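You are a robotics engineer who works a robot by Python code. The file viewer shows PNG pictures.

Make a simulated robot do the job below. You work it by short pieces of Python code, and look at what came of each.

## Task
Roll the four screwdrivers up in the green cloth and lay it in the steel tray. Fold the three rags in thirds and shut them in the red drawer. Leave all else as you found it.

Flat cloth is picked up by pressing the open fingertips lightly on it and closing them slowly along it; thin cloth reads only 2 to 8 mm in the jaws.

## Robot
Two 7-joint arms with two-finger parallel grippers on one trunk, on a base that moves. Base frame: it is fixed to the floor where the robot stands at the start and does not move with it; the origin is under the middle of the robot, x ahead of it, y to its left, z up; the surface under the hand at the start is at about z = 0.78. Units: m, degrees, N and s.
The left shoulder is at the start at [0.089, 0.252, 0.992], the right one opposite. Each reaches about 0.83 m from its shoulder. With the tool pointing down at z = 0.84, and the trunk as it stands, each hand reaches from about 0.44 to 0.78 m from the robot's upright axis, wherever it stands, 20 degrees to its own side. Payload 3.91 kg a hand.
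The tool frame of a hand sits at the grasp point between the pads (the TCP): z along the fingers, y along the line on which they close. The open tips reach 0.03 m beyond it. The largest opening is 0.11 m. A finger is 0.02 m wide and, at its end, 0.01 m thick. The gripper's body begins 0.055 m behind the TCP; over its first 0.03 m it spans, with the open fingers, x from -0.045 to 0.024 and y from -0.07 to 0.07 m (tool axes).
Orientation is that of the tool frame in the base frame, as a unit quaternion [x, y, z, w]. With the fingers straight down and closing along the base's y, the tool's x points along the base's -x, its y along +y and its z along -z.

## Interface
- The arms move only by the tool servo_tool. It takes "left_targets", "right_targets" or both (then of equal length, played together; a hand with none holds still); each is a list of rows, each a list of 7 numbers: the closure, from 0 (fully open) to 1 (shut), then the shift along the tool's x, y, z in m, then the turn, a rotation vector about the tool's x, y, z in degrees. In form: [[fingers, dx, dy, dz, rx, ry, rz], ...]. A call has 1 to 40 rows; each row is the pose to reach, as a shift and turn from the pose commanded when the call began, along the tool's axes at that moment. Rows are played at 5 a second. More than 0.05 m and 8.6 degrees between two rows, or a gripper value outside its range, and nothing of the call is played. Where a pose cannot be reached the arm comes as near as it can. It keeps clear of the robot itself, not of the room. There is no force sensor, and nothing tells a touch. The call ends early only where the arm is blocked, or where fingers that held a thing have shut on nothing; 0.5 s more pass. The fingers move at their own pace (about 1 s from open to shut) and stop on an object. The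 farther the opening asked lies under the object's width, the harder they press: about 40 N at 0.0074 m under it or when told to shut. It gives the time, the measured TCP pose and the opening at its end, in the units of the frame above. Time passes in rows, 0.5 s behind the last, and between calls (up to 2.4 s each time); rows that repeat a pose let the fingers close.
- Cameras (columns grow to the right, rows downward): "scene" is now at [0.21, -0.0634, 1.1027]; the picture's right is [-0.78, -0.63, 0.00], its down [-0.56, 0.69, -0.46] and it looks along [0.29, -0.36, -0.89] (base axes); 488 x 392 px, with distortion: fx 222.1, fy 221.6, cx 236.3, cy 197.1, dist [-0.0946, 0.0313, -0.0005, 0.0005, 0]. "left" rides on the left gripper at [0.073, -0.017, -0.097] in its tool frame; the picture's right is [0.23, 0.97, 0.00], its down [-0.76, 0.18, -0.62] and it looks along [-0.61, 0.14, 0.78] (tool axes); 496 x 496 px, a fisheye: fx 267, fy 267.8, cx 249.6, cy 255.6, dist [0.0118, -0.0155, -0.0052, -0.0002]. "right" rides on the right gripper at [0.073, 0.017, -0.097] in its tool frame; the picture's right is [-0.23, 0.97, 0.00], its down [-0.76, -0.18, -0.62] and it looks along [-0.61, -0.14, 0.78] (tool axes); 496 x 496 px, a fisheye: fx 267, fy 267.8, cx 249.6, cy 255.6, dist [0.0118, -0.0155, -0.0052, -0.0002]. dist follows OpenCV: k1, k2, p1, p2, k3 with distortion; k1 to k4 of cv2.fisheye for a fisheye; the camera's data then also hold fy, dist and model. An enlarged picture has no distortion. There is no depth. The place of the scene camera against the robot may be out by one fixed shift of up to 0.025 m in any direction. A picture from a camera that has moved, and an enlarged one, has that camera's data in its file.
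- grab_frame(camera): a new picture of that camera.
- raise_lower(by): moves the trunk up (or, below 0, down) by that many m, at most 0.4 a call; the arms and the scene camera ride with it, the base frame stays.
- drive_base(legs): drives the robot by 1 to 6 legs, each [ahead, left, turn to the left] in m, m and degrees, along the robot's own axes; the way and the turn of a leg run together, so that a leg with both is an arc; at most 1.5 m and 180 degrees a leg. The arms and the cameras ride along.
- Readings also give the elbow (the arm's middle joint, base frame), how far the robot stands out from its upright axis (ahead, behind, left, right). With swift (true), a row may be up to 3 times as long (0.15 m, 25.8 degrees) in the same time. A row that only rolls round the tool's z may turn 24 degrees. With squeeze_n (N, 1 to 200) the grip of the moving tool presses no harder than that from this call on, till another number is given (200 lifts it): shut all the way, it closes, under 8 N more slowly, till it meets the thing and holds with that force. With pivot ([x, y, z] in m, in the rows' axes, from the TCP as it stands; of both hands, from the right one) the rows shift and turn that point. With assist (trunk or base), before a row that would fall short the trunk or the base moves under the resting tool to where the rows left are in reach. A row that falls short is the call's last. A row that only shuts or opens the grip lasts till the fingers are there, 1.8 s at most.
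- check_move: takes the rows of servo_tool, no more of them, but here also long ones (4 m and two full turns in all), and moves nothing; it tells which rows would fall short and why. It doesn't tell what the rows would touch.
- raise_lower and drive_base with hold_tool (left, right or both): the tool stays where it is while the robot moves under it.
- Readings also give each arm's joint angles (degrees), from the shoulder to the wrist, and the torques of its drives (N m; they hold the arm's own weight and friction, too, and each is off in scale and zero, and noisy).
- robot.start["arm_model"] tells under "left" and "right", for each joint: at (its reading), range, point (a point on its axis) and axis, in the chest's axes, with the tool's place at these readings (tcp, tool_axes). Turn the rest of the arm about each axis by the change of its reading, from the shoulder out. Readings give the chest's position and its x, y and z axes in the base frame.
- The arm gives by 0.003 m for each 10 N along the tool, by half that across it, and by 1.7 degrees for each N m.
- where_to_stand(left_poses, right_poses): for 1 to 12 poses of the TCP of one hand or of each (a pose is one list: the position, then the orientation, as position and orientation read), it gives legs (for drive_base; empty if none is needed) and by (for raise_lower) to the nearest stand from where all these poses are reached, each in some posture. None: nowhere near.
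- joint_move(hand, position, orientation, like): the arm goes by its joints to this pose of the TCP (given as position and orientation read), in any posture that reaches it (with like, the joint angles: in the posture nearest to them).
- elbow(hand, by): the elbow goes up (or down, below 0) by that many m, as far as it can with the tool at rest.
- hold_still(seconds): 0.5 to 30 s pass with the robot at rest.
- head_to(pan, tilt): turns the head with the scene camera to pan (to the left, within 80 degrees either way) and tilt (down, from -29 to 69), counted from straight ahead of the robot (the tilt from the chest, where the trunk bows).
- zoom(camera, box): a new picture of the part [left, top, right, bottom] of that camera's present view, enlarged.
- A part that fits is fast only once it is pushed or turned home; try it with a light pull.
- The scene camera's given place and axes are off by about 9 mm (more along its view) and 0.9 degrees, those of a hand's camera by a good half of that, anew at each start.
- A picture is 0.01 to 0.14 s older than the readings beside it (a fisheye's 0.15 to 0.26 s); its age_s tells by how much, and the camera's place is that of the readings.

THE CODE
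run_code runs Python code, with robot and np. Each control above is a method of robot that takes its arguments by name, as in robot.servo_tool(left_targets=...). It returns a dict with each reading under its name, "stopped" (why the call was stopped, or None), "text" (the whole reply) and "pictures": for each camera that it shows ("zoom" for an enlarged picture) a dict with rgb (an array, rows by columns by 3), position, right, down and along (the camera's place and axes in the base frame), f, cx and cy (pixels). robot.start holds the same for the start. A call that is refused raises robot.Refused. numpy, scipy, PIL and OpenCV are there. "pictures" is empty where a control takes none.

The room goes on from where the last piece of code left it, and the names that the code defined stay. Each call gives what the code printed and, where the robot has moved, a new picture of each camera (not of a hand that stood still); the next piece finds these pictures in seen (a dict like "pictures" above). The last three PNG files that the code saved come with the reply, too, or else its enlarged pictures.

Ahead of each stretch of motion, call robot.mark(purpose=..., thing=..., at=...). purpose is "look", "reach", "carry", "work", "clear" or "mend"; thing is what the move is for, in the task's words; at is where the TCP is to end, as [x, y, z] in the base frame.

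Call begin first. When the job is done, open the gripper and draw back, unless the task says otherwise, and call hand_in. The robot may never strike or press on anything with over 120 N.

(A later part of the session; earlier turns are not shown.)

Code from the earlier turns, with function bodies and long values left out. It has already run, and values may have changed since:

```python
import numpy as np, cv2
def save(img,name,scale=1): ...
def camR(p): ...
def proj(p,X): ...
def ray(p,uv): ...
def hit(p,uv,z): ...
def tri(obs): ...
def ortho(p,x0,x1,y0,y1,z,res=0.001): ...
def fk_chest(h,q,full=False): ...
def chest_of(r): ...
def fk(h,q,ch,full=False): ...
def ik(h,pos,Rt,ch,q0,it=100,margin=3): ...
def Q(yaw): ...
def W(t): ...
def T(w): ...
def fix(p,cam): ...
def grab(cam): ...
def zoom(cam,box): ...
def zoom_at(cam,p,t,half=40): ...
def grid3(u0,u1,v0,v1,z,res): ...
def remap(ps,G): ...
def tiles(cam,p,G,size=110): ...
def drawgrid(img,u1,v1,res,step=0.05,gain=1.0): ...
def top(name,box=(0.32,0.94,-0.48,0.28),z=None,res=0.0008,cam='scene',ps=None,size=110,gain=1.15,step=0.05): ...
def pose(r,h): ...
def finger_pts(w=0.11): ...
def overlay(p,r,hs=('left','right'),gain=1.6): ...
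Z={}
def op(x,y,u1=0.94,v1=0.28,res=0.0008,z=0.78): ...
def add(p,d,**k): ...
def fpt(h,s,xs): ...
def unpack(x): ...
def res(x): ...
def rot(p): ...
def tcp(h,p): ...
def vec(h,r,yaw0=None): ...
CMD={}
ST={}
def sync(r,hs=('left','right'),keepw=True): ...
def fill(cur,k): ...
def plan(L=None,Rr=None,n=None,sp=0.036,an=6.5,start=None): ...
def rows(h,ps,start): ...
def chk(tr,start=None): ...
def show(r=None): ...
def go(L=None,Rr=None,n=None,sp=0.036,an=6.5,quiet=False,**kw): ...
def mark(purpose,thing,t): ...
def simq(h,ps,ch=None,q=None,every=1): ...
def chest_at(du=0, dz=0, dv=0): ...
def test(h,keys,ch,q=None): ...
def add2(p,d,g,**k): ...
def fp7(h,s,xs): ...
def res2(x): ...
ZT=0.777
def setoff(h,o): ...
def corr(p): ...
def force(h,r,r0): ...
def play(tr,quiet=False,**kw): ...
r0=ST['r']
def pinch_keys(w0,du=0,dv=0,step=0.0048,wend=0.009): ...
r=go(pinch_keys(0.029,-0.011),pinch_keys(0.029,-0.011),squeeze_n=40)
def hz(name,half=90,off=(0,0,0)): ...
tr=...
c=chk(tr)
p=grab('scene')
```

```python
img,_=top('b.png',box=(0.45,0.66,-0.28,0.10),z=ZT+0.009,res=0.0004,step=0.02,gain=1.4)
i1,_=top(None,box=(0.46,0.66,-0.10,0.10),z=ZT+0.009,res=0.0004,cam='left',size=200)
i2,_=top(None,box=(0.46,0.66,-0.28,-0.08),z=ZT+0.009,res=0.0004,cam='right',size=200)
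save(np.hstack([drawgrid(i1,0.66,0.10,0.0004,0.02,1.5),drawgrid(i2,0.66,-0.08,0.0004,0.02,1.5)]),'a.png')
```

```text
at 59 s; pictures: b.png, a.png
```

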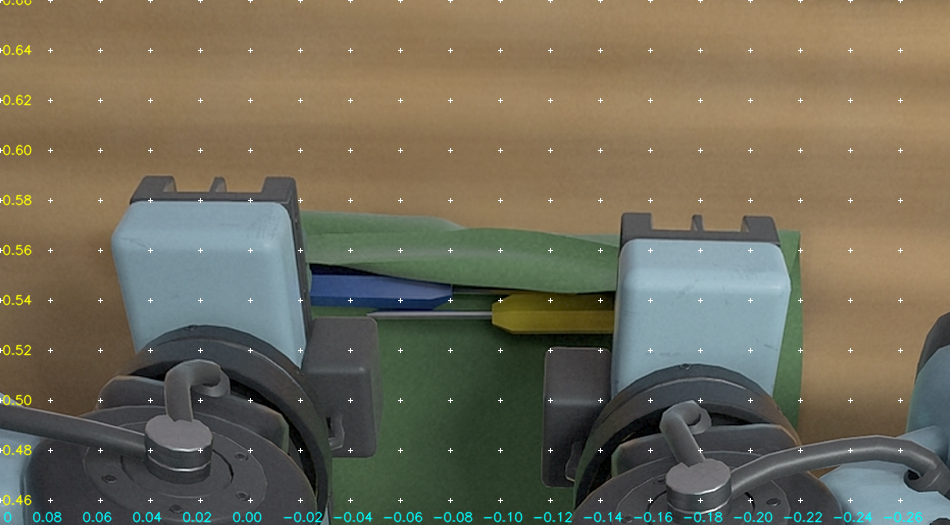

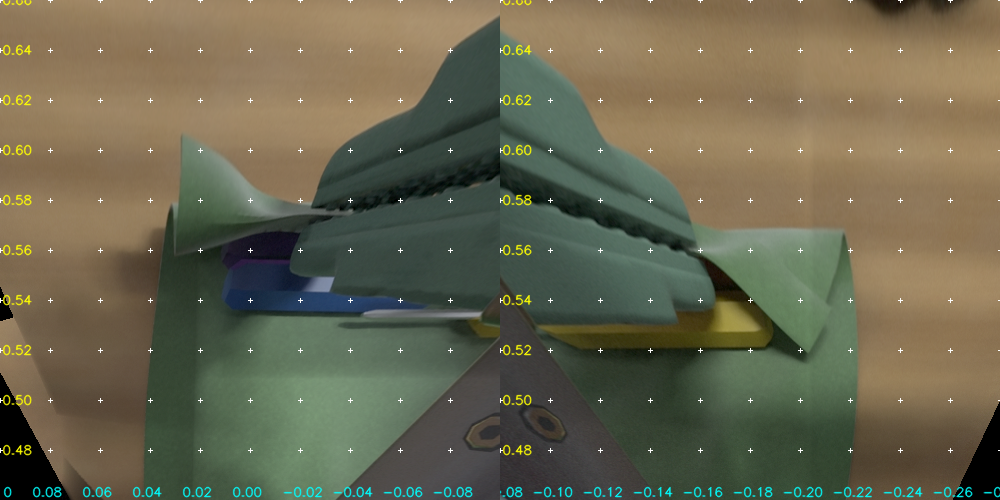

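```python
mark('work','green cloth: first fold over the screwdrivers',[0.515,-0.017,0.03])
def ks(u0): return [dict(u=u0-0.006,h=0.025),dict(u=u0-0.010,h=0.024,w=0.013),dict(u=u0-0.024,h=0.018,lean=-42),dict(u=u0-0.042,h=0.015,lean=-32),dict(u=u0-0.03,h=0.045,lean=-10,w=0.03),dict(u=u0+0.005,h=0.055,lean=10,w=0.06)]
tr=plan(ks(0.545),ks(0.531),n=[2,3,3,3,4,4])
c=chk(tr); print(c)
if 'every row' in c: play(tr)
hz('a.png',110,off=(0,0,-0.045))
img,_=top('b.png',box=(0.45,0.66,-0.28,0.10),z=ZT+0.009,res=0.0004,step=0.02,gain=1.4)
```

```text
every row is in reach
19 rows
L at [ 0.5504 -0.0172  0.0552] [-90.5  10.2   0.1] w 0.0597 err mm [ 0.4 -0.2  0.2] [-0.   0.2  0.1] q [ 98  24 -80  97  83 -97 -18] tq [17.1  0.4  6.5  3.  -0.  -0. ]
R at [ 0.5361 -0.1625  0.0553] [89.4  9.9 -0.1] w 0.0597 err mm [0.1 0.5 0.3] [-0.1 -0.1 -0.1] q [ 95  22 -78  99  80 -99 -14] tq [18.6  0.1  8.   1.8  0.1 -0. ]
t 63.5 base [ 0.102 -0.093] -23.1 chest [ 0.146 -0.095  1.148] stopped: None
at 63 s; pictures: scene, right, left, a.png, b.png
```

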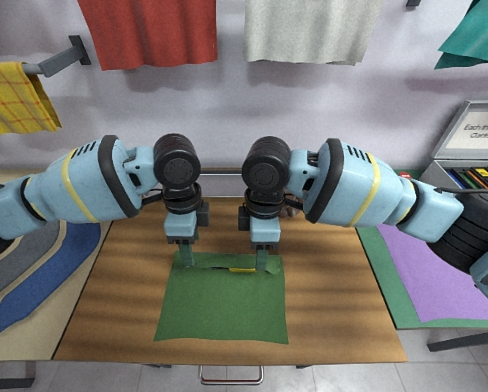

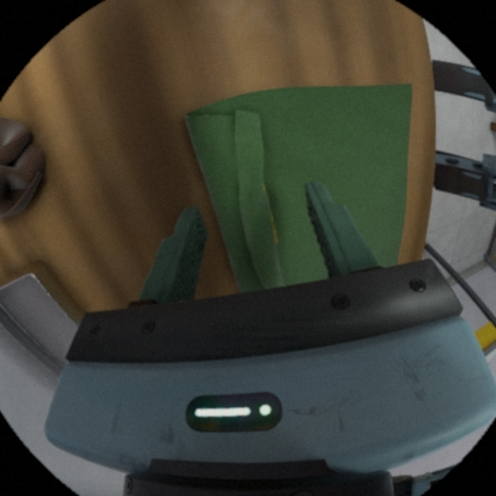

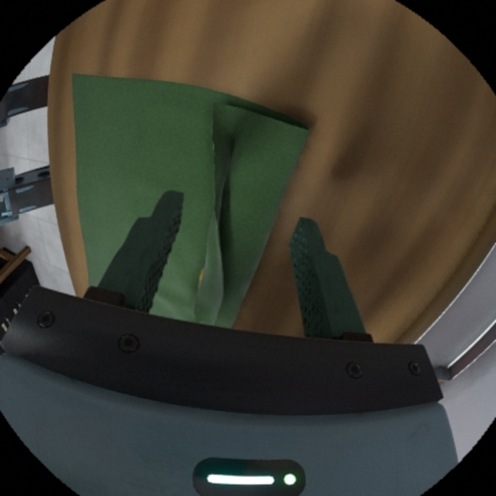

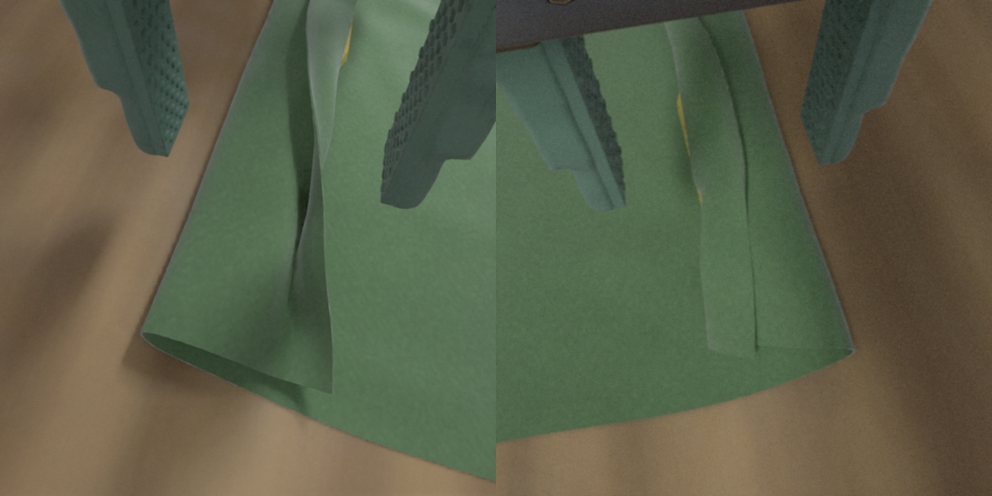

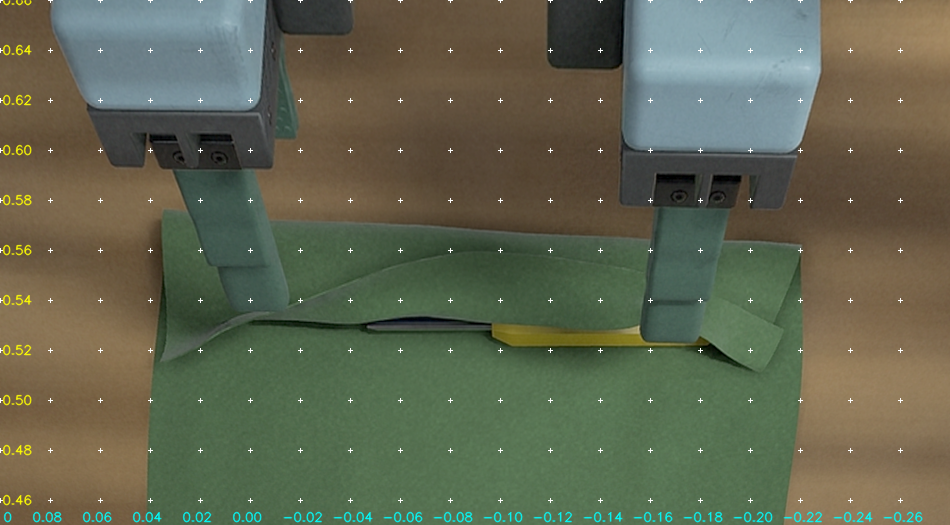

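```python
ims=[]
for h,t in [('left',[0.545,-0.01,ZT+0.015]),('right',[0.54,-0.17,ZT+0.015])]:
    p=grab(h); z=zoom_at(h,p,t,75); Z['hem',h]=z; ims.append((255*(z['rgb'][::-1,::-1]/255.)**(1/1.3)).astype(np.uint8))
save(np.hstack(ims),'a.png')
p=grab('scene'); z1=zoom_at('scene',p,[0.545,-0.03,ZT+0.01],28); z2=zoom_at('scene',p,[0.54,-0.15,ZT+0.01],28)
save((255*(np.hstack([z1['rgb'],z2['rgb']])/255.)**(1/1.4)).astype(np.uint8),'b.png')
i1,_=top(None,box=(0.48,0.60,-0.25,0.06),z=ZT+0.019,res=0.00032,cam='left',size=150)
i2,_=top(None,box=(0.48,0.60,-0.25,0.06),z=ZT+0.019,res=0.00032,cam='right',size=150)
i3,_=top(None,box=(0.48,0.60,-0.25,0.06),z=ZT+0.019,res=0.00032,size=80)
save(np.vstack([drawgrid(i,0.60,0.06,0.00032,0.02,1.4) for i in (i1,i2,i3)]),'c.png')
```

```text
at 63 s; pictures: a.png, b.png, c.png
```

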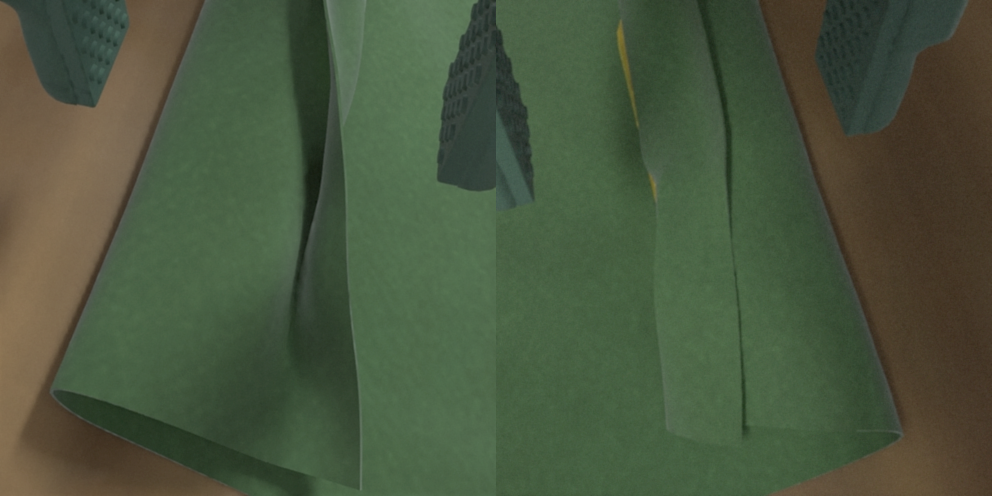

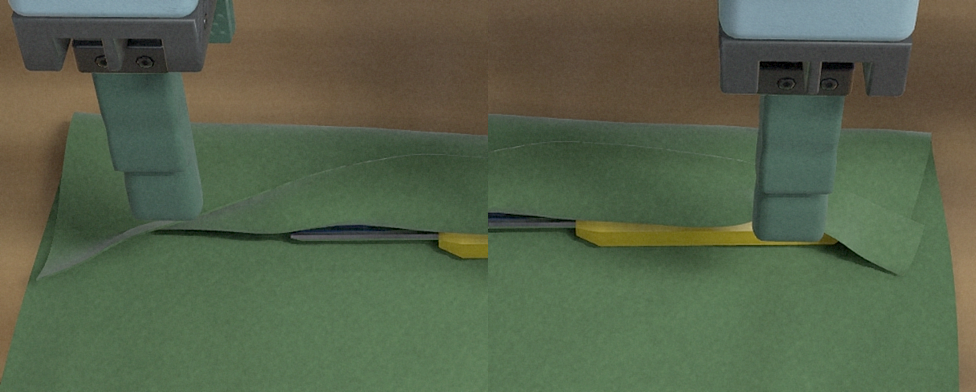

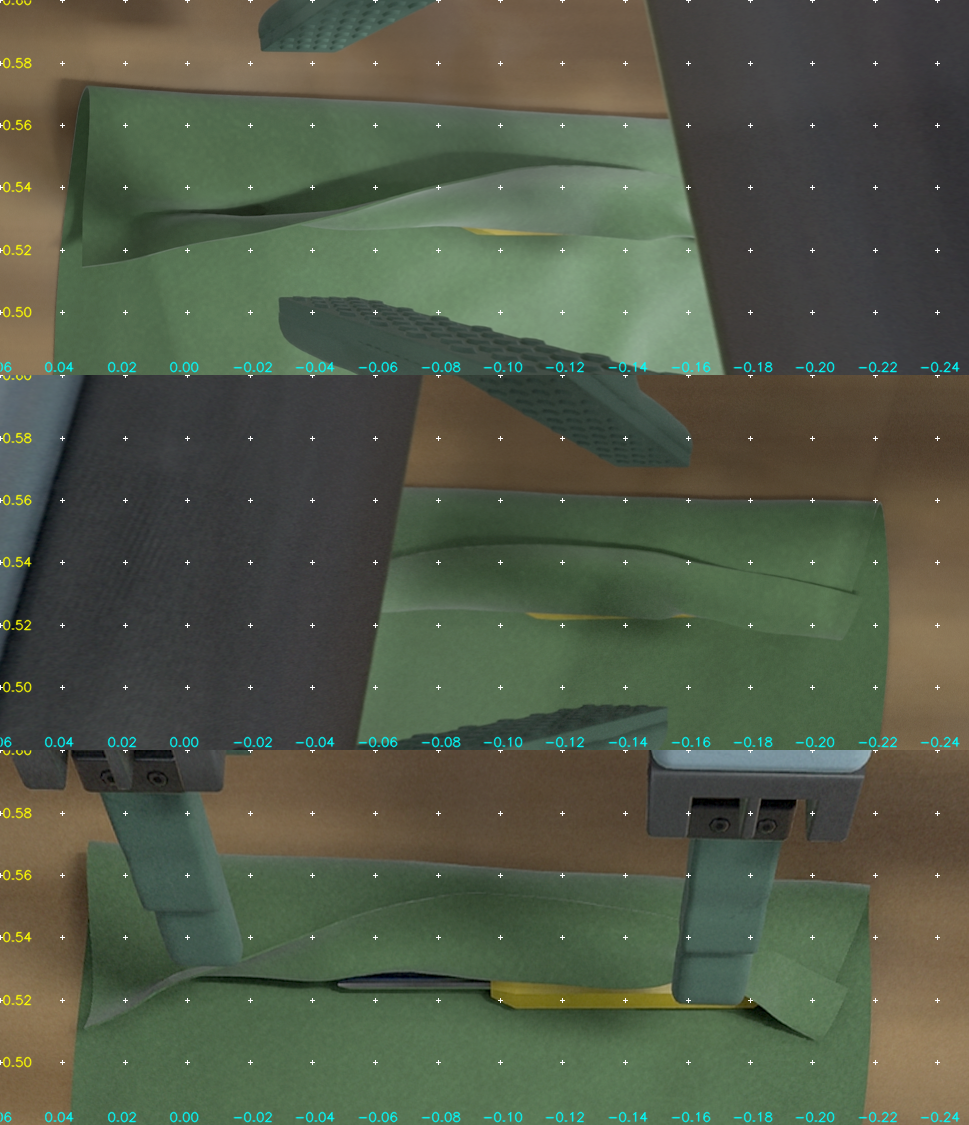

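```python
mark('work','green cloth: smooth the hem down',[0.522,-0.085,0.021])
tr=plan([dict(u=0.566,v=0.025,h=0.04,lean=0,w=0.0),dict(u=0.562,h=0.021),dict(u=0.530,v=0.018),dict(u=0.524,v=-0.01),dict(u=0.521,v=-0.085),dict(u=0.50,v=-0.07,h=0.045)],
        [dict(u=0.560,v=-0.100,h=0.04,lean=0,w=0.0),dict(u=0.558,h=0.0205),dict(u=0.524,v=-0.107),dict(u=0.519,v=-0.135),dict(u=0.514,v=-0.21,h=0.018),dict(u=0.495,v=-0.20,h=0.045)],n=[5,2,4,2,5,2])
c=chk(tr); print(c)
print(chk(plan([dict(u=0.40,v=-0.017,h=0.0,lean=0)],[dict(u=0.395,v=-0.163,h=0.0,lean=0)])))
if 'every row' in c: play(tr)
hz('a.png',110,off=(0.03,0,-0.035))
img,_=top('b.png',box=(0.35,0.62,-0.28,0.10),z=ZT+0.009,res=0.0004,step=0.02,gain=1.4)
```

```text
every row is in reach
every row is in reach
20 rows
L at [ 0.501  -0.0703  0.0443] [-90.5   0.2   0.1] w 0.0000 err mm [ 1.  -0.3 -0.7] [-0.   0.2  0.1] q [ 95  19 -83 109  71 -96  -2] tq [16.8 -0.7  7.3  2.6 -0.  -0.1]
R at [ 0.4953 -0.2008  0.0453] [89.4  0.1  0.1] w 0.0000 err mm [ 0.3 -0.8  0.3] [-0.1  0.1  0.1] q [ 93  31 -82 119  70 -96  -4] tq [16.5 -0.3  7.6  1.5  0.1 -0.2]
t 68.0 base [ 0.102 -0.094] -23.1 chest [ 0.146 -0.095  1.148] stopped: None
at 68 s; pictures: scene, right, left, a.png, b.png
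```

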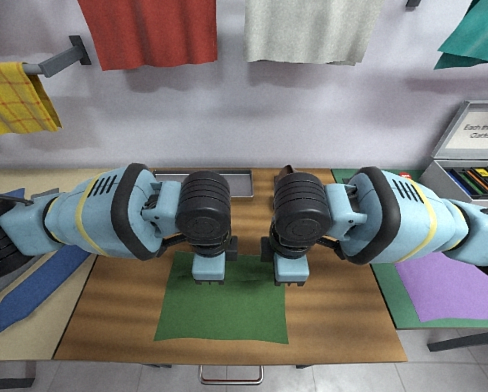

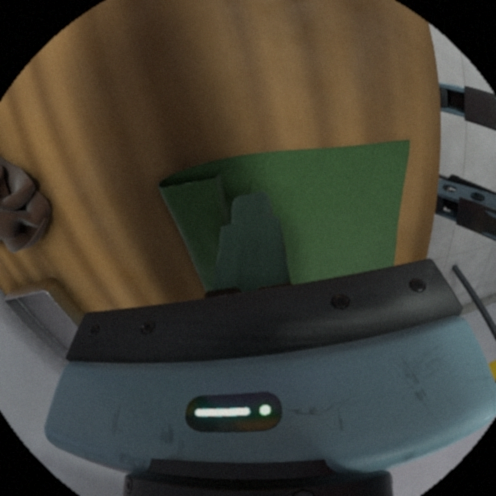

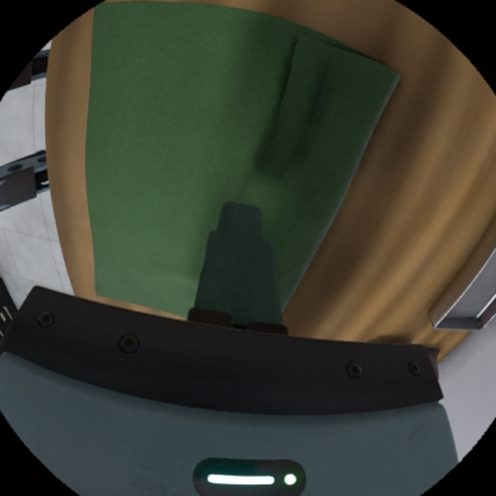

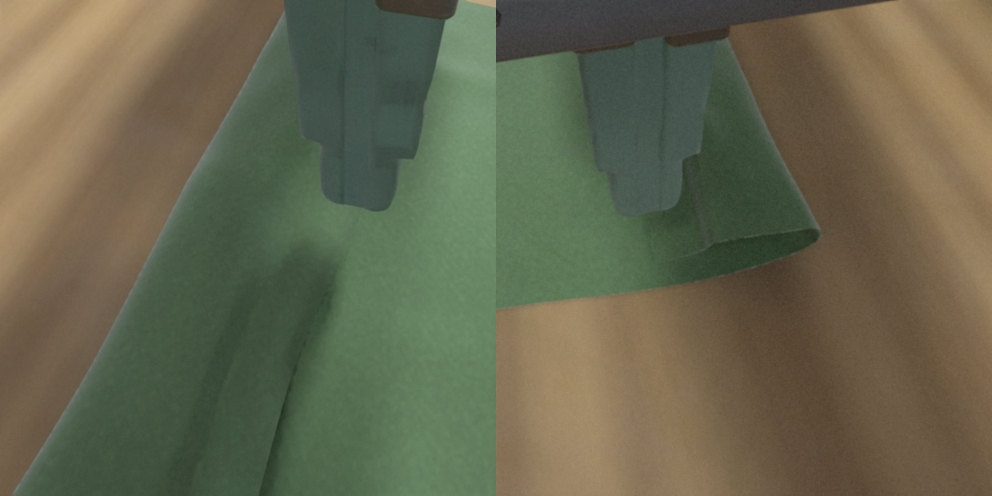

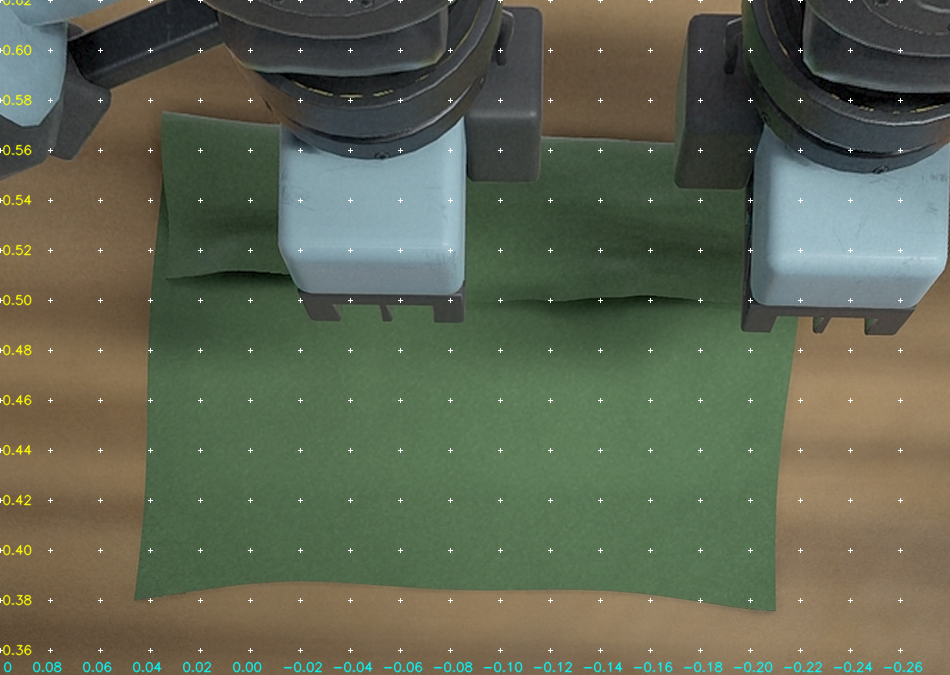

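```python
mark('work','green cloth with the screwdrivers: tuck the lip in',[0.5485,-0.017,0.0045])
tr=plan([dict(u=0.545,v=-0.017,h=0.036,w=0.056),dict(u=0.547,h=0.02),dict(h=0.0045)],
        [dict(u=0.534,v=-0.161,h=0.036,w=0.058),dict(u=0.536,h=0.02),dict(h=0.0045)],n=[4,2,3])
c=chk(tr); print(c)
if 'every row' in c: play(tr)
hz('a.png',110)
```

```text
every row is in reach
9 rows
L at [ 0.5478 -0.0173  0.004 ] [-90.4   0.2   0.1] w 0.0558 err mm [ 0.8 -0.3 -0.5] [0.1 0.2 0.1] q [ 93  26 -84 103  69 -90 -14] tq [16.5  0.8  7.   3.4 -0.1  0. ]
R at [ 0.5367 -0.1608  0.0045] [89.5  0.2 -0.1] w 0.0584 err mm [0.7 0.2 0. ] [-0.   0.2 -0.1] q [ 91  23 -84 104  67 -92 -10] tq [18.6 -0.5  8.   2.4  0.  -0. ]
t 70.2 base [ 0.102 -0.094] -23.1 chest [ 0.146 -0.095  1.148] stopped: None
at 70 s; pictures: scene, right, left, a.png
```

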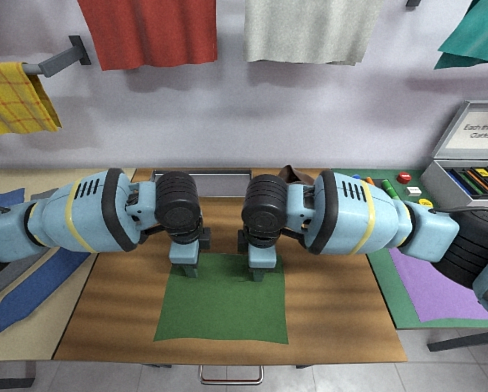

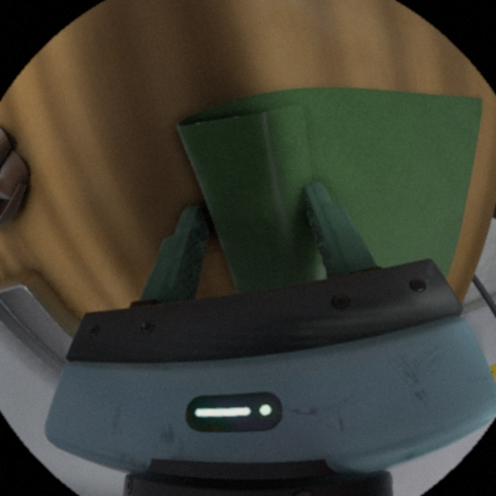

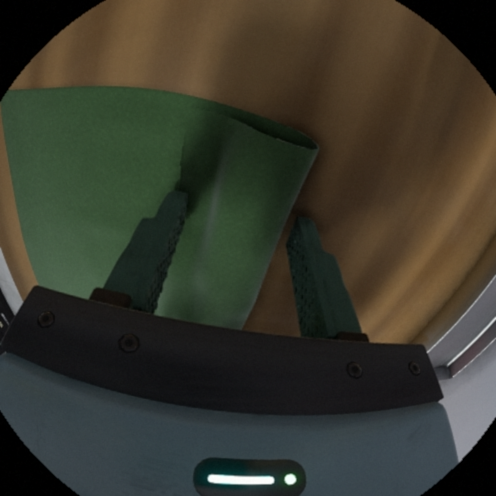

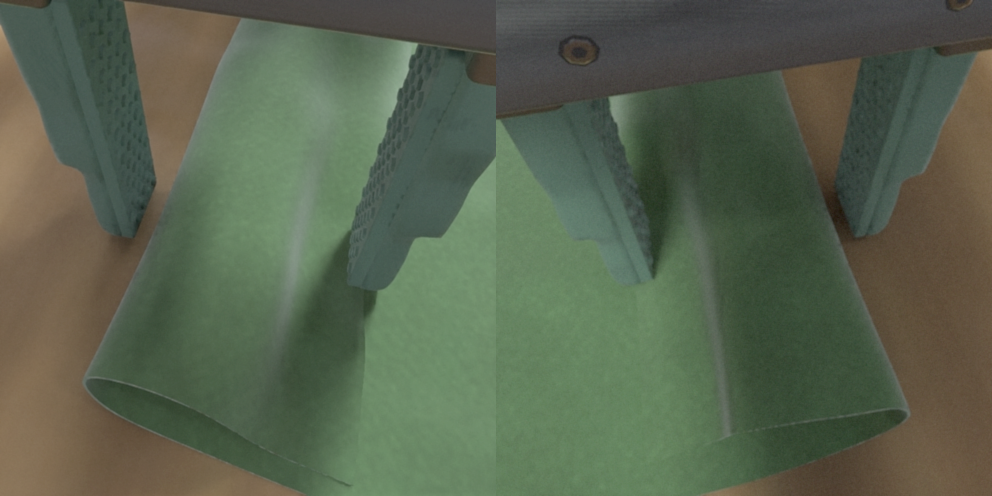

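```python
mark('work','green cloth with the screwdrivers: tuck the lip in',[0.548,-0.017,0.004])
ks=[dict(w=0.050),dict(w=0.044),dict(w=0.038),dict(w=0.032),dict(w=0.0),{},{}]
r=go([dict(k,du=0.0002,h=0.004) for k in ks],[dict(k,du=0.0003,h=0.004) for k in ks],squeeze_n=10)
hz('a.png',110)
```

```text
7 rows
L at [ 0.5487 -0.0174  0.0042] [-90.8   0.2   0.1] w 0.0178 err mm [ 0.3 -0.4  0.2] [-0.3  0.2  0.1] q [ 93  26 -84 103  69 -90 -14] tq [17.6  0.5  7.2  2.5 -0.4  0. ]
R at [ 0.5379 -0.1604  0.0047] [89.6  0.2  0.1] w 0.0178 err mm [-0.2  0.6  0.7] [0.1 0.2 0.1] q [ 91  23 -84 104  67 -92 -10] tq [17.4 -0.4  7.3  2.1  0.1 -0.2]
t 74.6 base [ 0.102 -0.094] -23.1 chest [ 0.145 -0.095  1.148] stopped: None
at 75 s; pictures: scene, right, left, a.png
```

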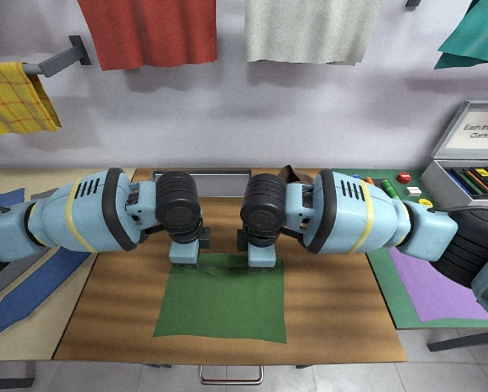

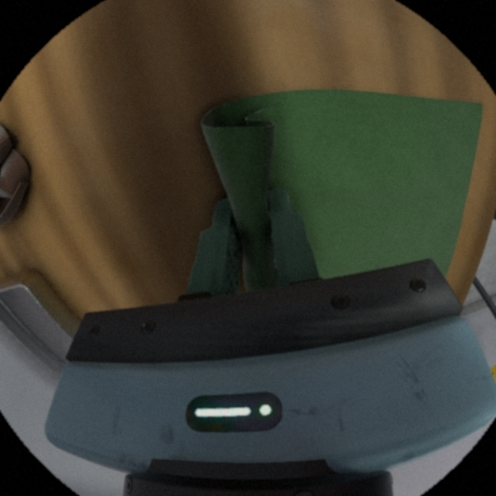

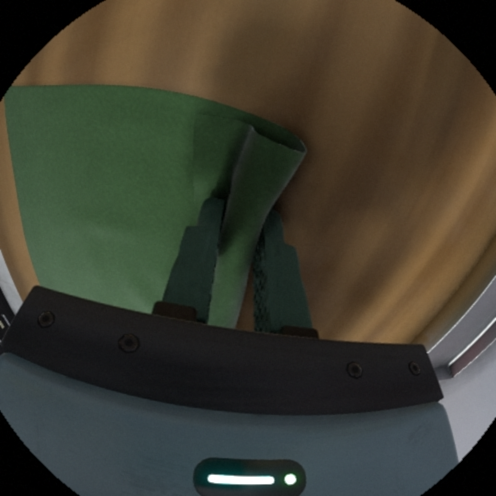

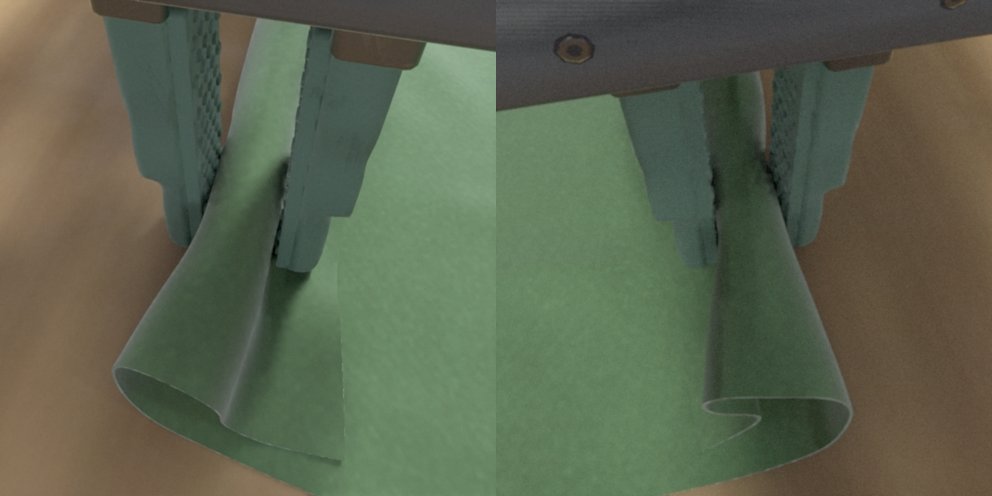

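```python
mark('work','green cloth with the screwdrivers: roll it on',[0.548,-0.017,0.02])
tr=plan([dict(h=0.018,lean=-12),dict(u=0.553,h=0.030,lean=-50),dict(u=0.547,h=0.020,lean=-48)],
        [dict(h=0.018,lean=-12),dict(u=0.547,h=0.030,lean=-50),dict(u=0.541,h=0.020,lean=-48)],n=[3,6,3])
c=chk(tr); print(c)
if 'every row' in c: play(tr)
hz('a.png',110)
```

```text
every row is in reach
13 rows
L at [ 0.5481 -0.0174  0.0198] [-90.4 -48.2   0.2] w 0.0168 err mm [ 1.1 -0.4 -0.2] [ 0.1 -0.2  0.2] q [  90   27 -104  127    9  -97   13] tq [12.5  1.1  5.5  4.3 -0.7 -0.1]
R at [ 0.5416 -0.1607  0.0202] [ 89.7 -48.1  -0. ] w 0.0168 err mm [0.6 0.3 0.2] [ 0.2 -0.1 -0. ] q [  89   23 -104  126    9 -100   15] tq [14.5 -0.2  7.1  2.8 -0.4 -0.3]
t 77.5 base [ 0.102 -0.094] -23.1 chest [ 0.146 -0.095  1.146] stopped: None
at 78 s; pictures: scene, right, left, a.png
```

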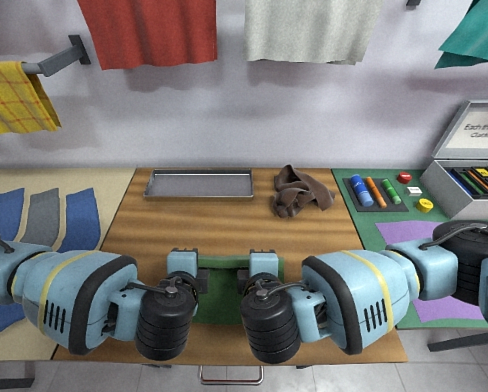

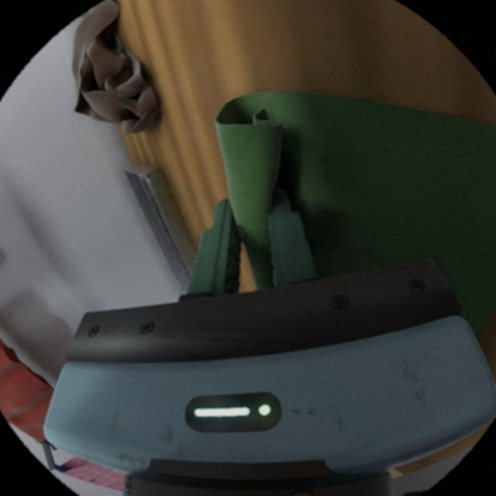

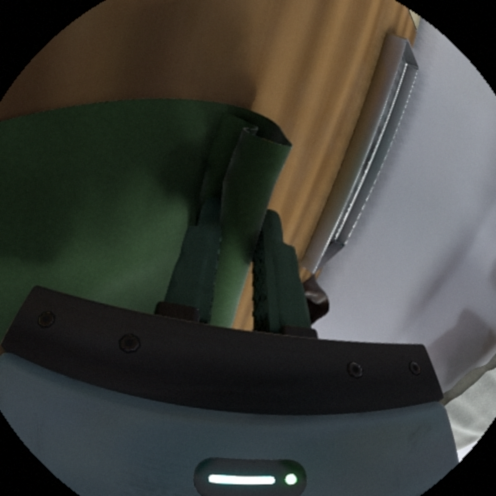

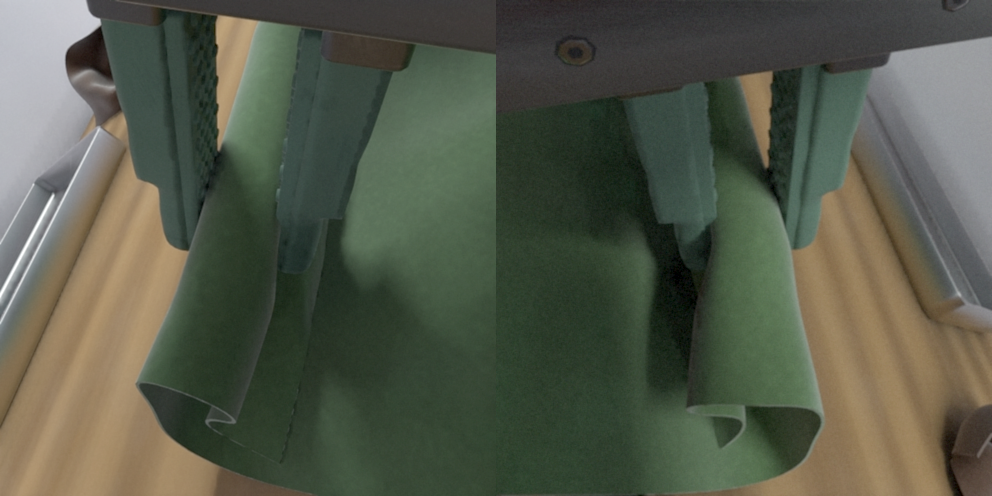

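```python
mark('work','green cloth with the screwdrivers: roll it on',[0.535,-0.017,0.035])
def rel(u0): return [dict(u=u0-0.004,h=0.015,lean=-37),dict(u=u0-0.007,h=0.0175,w=0.030),dict(u=u0-0.014,h=0.022,w=0.046,lean=-35),dict(u=u0-0.022,h=0.034,w=0.058,lean=-25),dict(u=u0-0.012,h=0.04,lean=0)]
tr=plan(rel(0.547),rel(0.541),n=[2,2,2,3,4])
c=chk(tr); print(c)
if 'every row' in c: play(tr)
hz('a.png',110,off=(0,0,-0.03))
def view3(name,u0=0.47,u1=0.60,z=0.012):
    i1,_=top(None,box=(u0,u1,-0.25,0.06),z=ZT+z,res=0.00032,cam='left',size=170)
    i2,_=top(None,box=(u0,u1,-0.25,0.06),z=ZT+z,res=0.00032,cam='right',size=170)
    i3,_=top(None,box=(u0,u1,-0.25,0.06),z=ZT+z,res=0.00032,size=80)
    save(np.vstack([drawgrid(i,u1,0.06,0.00032,0.02,1.4) for i in (i1,i2,i3)]),name)
view3('b.png')
```

```text
every row is in reach
13 rows
L at [ 0.5354 -0.0175  0.0403] [-90.6  -0.1   0.2] w 0.0564 err mm [ 0.4 -0.5  0.3] [-0.1 -0.1  0.2] q [ 96  27 -82 109  72 -94 -11] tq [16.6  0.5  6.9  2.6  0.  -0.1]
R at [ 0.529  -0.1608  0.0403] [89.7  0.3 -0. ] w 0.0564 err mm [-0.   0.2  0.3] [ 0.2  0.3 -0. ] q [ 94  23 -81 108  70 -96  -8] tq [18.5 -0.4  7.9  2.  -0.  -0.1]
t 80.7 base [ 0.102 -0.094] -23.1 chest [ 0.146 -0.095  1.146] stopped: None
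at 81 s; pictures: scene, right, left, a.png, b.png
```

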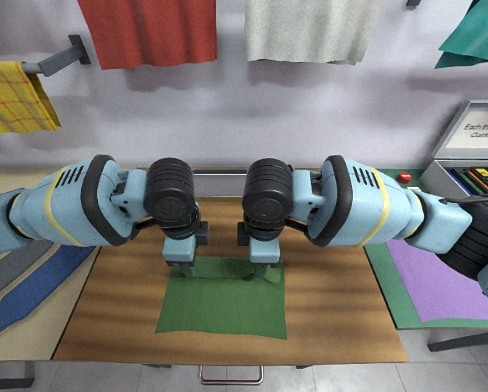

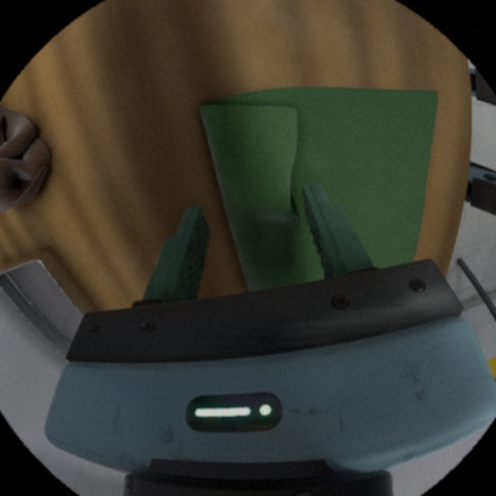

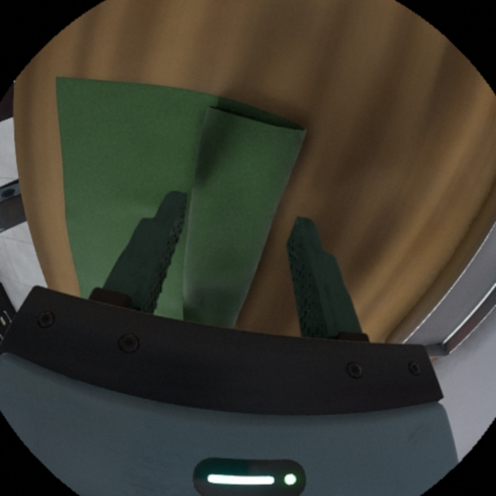

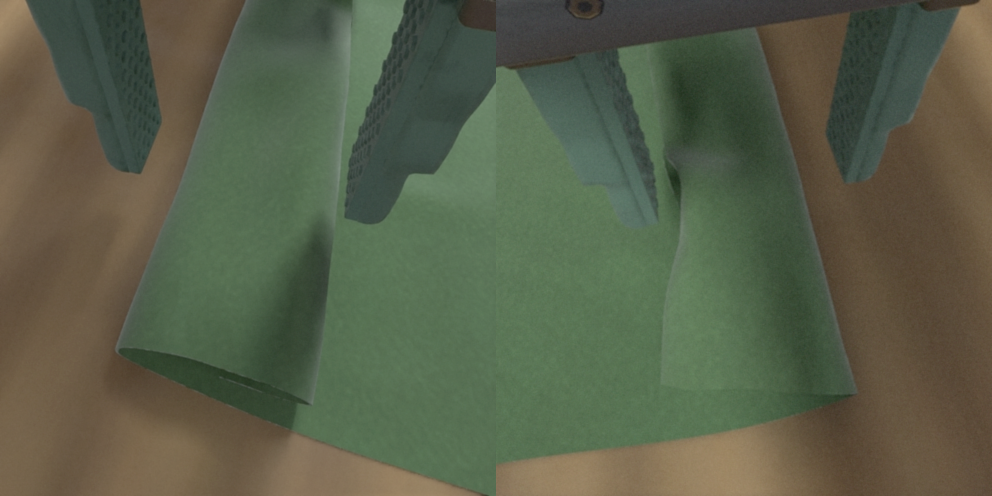

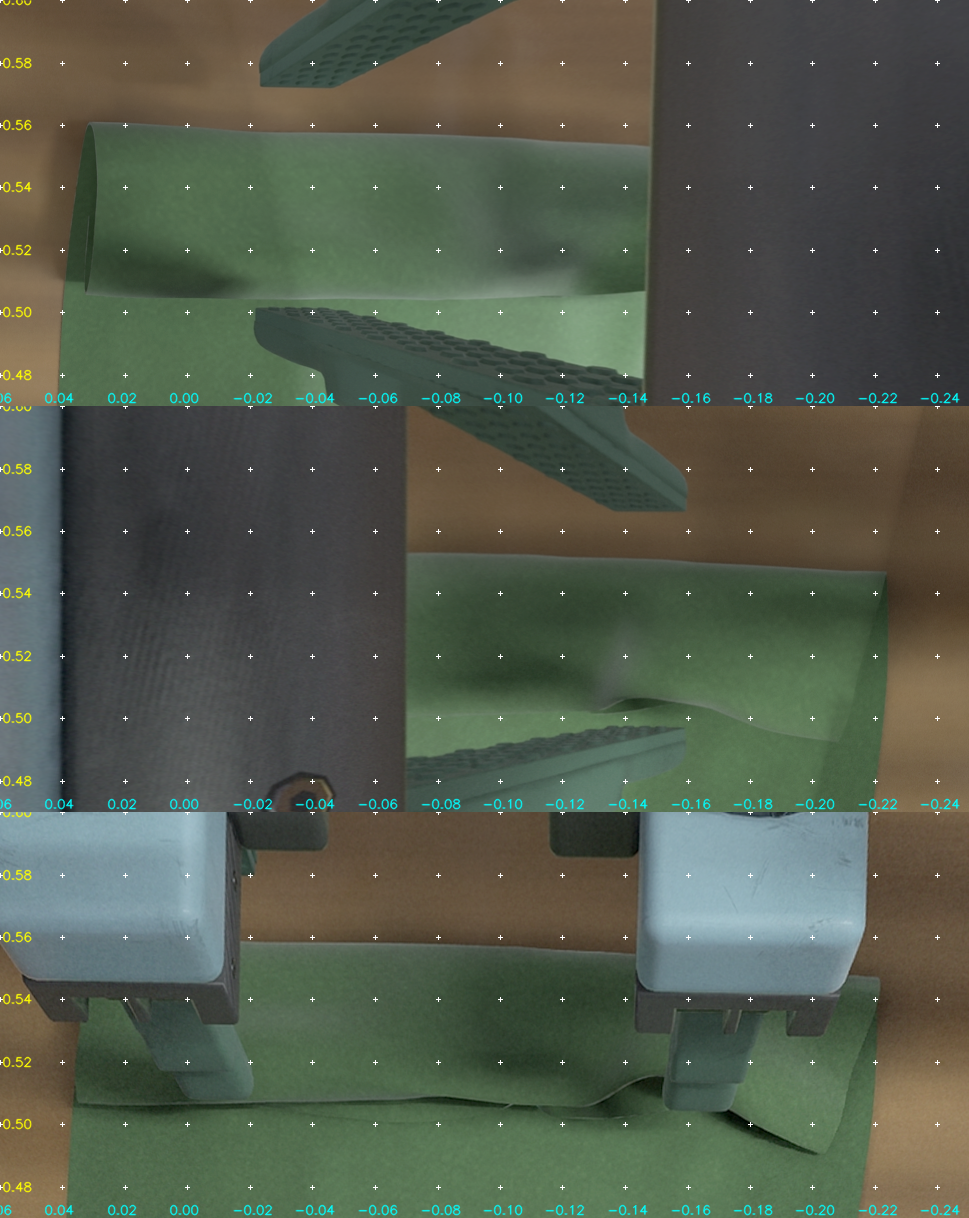

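```python
img,_=top('a.png',box=(0.35,0.60,-0.28,0.10),z=ZT+0.003,res=0.0004,step=0.02,gain=1.4,size=80)
p=grab('scene'); z1=zoom_at('scene',p,[0.515,-0.09,ZT+0.01],24)
ims=[]
for h,t in [('left',[0.525,0.03,ZT+0.008]),('right',[0.52,-0.21,ZT+0.008])]:
    p=grab(h); z=zoom_at(h,p,t,60); ims.append((255*(z['rgb'][::-1,::-1]/255.)**(1/1.3)).astype(np.uint8))
def stretch(im):
    g=im.astype(float); lo,hi=np.percentile(g[...,1],[0.5,99.5]); return np.clip((g-lo*0.7)/(hi-lo*0.7)*235,0,255).astype(np.uint8)
save(stretch(z1['rgb']),'b.png',2); save(np.hstack([stretch(i) for i in ims]),'c.png')
```

```text
at 81 s; pictures: a.png, b.png, c.png
```

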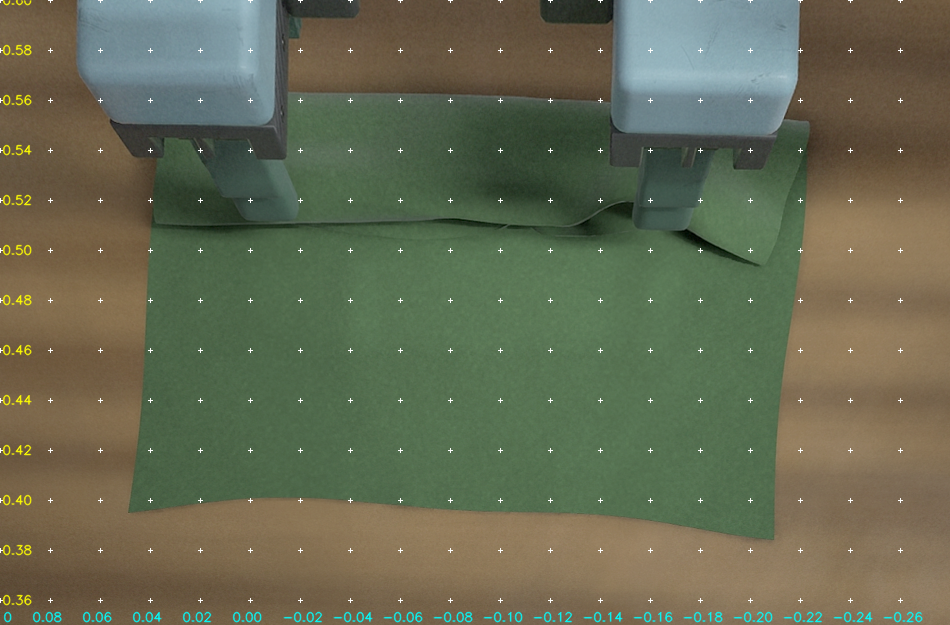

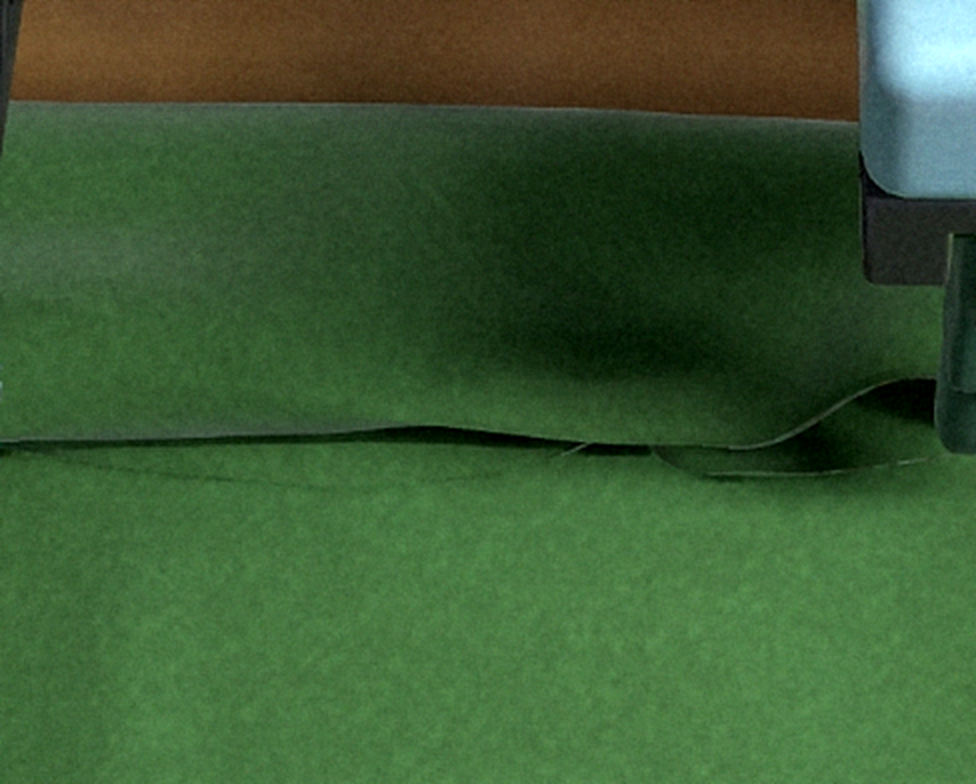

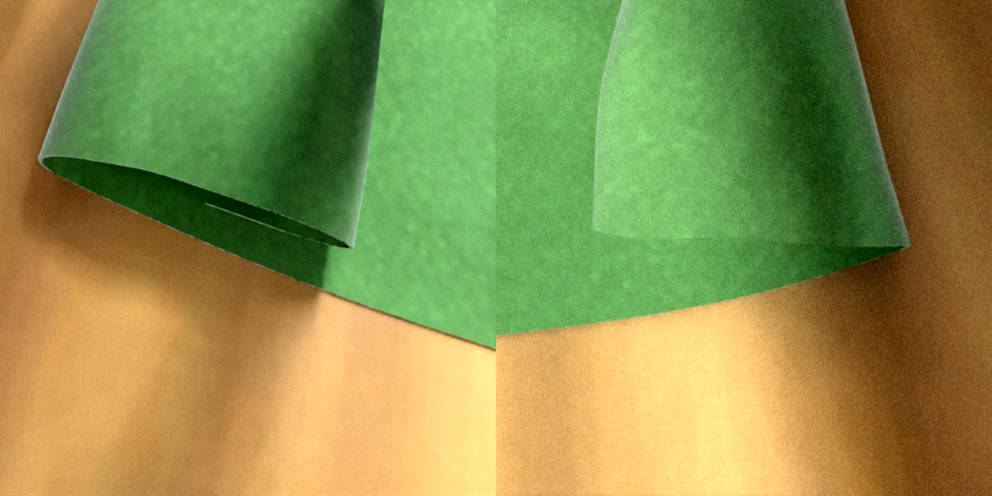

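```python
def grip_roll(uL,uR,w0=0.066,bias=-0.004,h=0.004,sq=10):
    def a(u): return [dict(u=u,h=0.024,w=w0,lean=0),dict(h=h)]
    go(a(uL),a(uR),n=[2,3],quiet=True)
    def b(u): return [dict(u=u+bias*0.5,w=0.045),dict(u=u+bias,w=0.03),dict(w=0.0)]
    return go(b(uL),b(uR),n=[2,2,1],squeeze_n=sq)
def turn_roll(uL,uR,w,back=-0.012):
    e=(w-0.018)/2
    def k(u0): return [dict(h=0.016,lean=-14,u=u0-0.002),dict(u=u0+0.006,h=0.026+e*0.8,lean=-50),dict(u=u0-0.003,h=0.0155+e*0.65,lean=-40),dict(u=u0-0.007,h=0.018+e*0.6,w=w+0.012,lean=-37),dict(u=u0-0.014,h=0.023+e*0.6,w=w+0.028,lean=-35),dict(u=u0-0.022,h=0.036,w=0.062,lean=-25),dict(u=u0+back,h=0.04,lean=0,w=0.066)]
    for h in CMD: CMD[h][6]=0.0
    tr=plan(k(uL),k(uR),n=[2,5,3,2,2,3,4])
    for h in tr:   # keep the grip shut till the set-down, then open from the held width
        ww=tr[h][:,6]; i=np.argmax(ww>1e-6); ww[i:]=np.maximum(ww[i:],w+0.005)
    c=chk(tr)
    assert 'every row' in c,c
    return play(tr)
mark('work','green cloth with the screwdrivers: roll it on',[0.535,-0.017,0.04])
r=grip_roll(0.531,0.526)
hz('a.png',110)
w=max(r['left_width'],r['right_width']); print(w)
if w<0.026 and min(r['left_width'],r['right_width'])>0.012:
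    turn_roll(0.547,0.542,w)
    view3('b.png')
    img,_=top('c.png',box=(0.35,0.60,-0.28,0.10),z=ZT+0.003,res=0.0004,step=0.02,gain=1.4,size=80)
```

```text
5 rows
L at [ 0.5273 -0.0172  0.0042] [-90.7  -0.1   0.3] w 0.0310 err mm [ 0.3 -0.2  0.2] [-0.2 -0.1  0.3] q [ 92  27 -84 108  68 -91 -11] tq [15.   0.1  5.8  3.  -0.1 -0.1]
R at [ 0.5222 -0.1606  0.0043] [89.7  0.1 -0.1] w 0.0297 err mm [0.2 0.4 0.3] [ 0.2  0.1 -0.1] q [ 90  24 -83 107  66 -93  -8] tq [17.1 -0.5  7.4  2.   0.  -0.1]
t 85.1 base [ 0.102 -0.094] -23.1 chest [ 0.146 -0.095  1.146] stopped: None
0.031
at 85 s; pictures: scene, right, left, a.png
```

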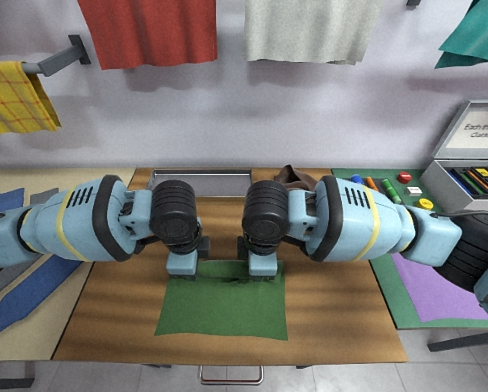

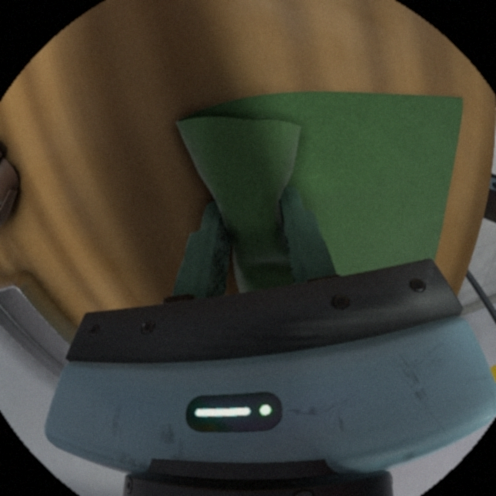

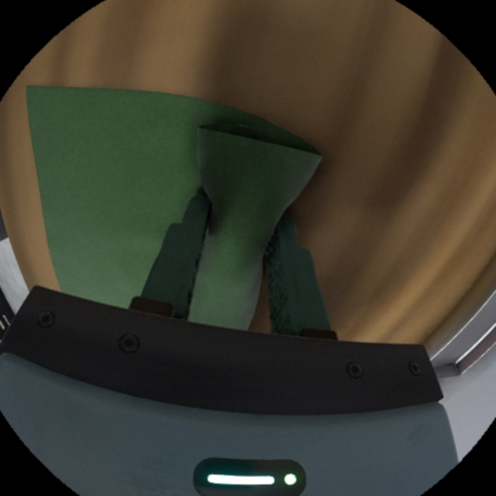

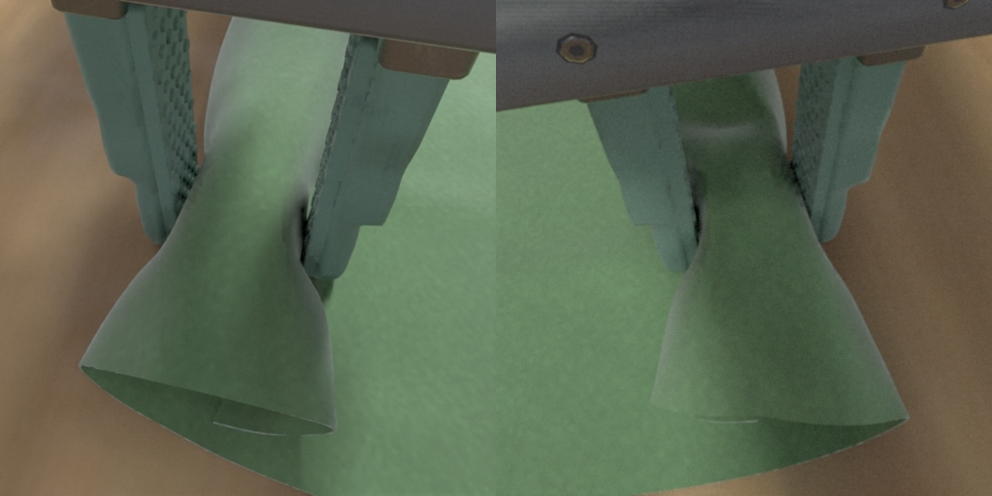

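```python
r=go([dict(dh=0.0005),{},{}],[dict(dh=0.0005),{},{}],squeeze_n=30)
hz('a.png',110)
```

```text
3 rows
L at [ 0.528  -0.0173  0.0046] [-90.3  -0.2   0.3] w 0.0165 err mm [ 1.  -0.3  0.1] [ 0.2 -0.2  0.3] q [ 92  27 -84 108  68 -91 -10] tq [15.4  0.7  6.5  3.6  0.2 -0.2]
R at [ 0.5215 -0.1604  0.0049] [89.4  0.1 -0.1] w 0.0165 err mm [-0.5  0.6  0.4] [-0.1  0.1 -0.1] q [ 90  24 -83 108  66 -93  -8] tq [17.1 -0.   7.8  1.8 -0.2  0. ]
t 86.1 base [ 0.102 -0.094] -23.1 chest [ 0.146 -0.095  1.146] stopped: None
at 86 s; pictures: scene, right, left, a.png
```

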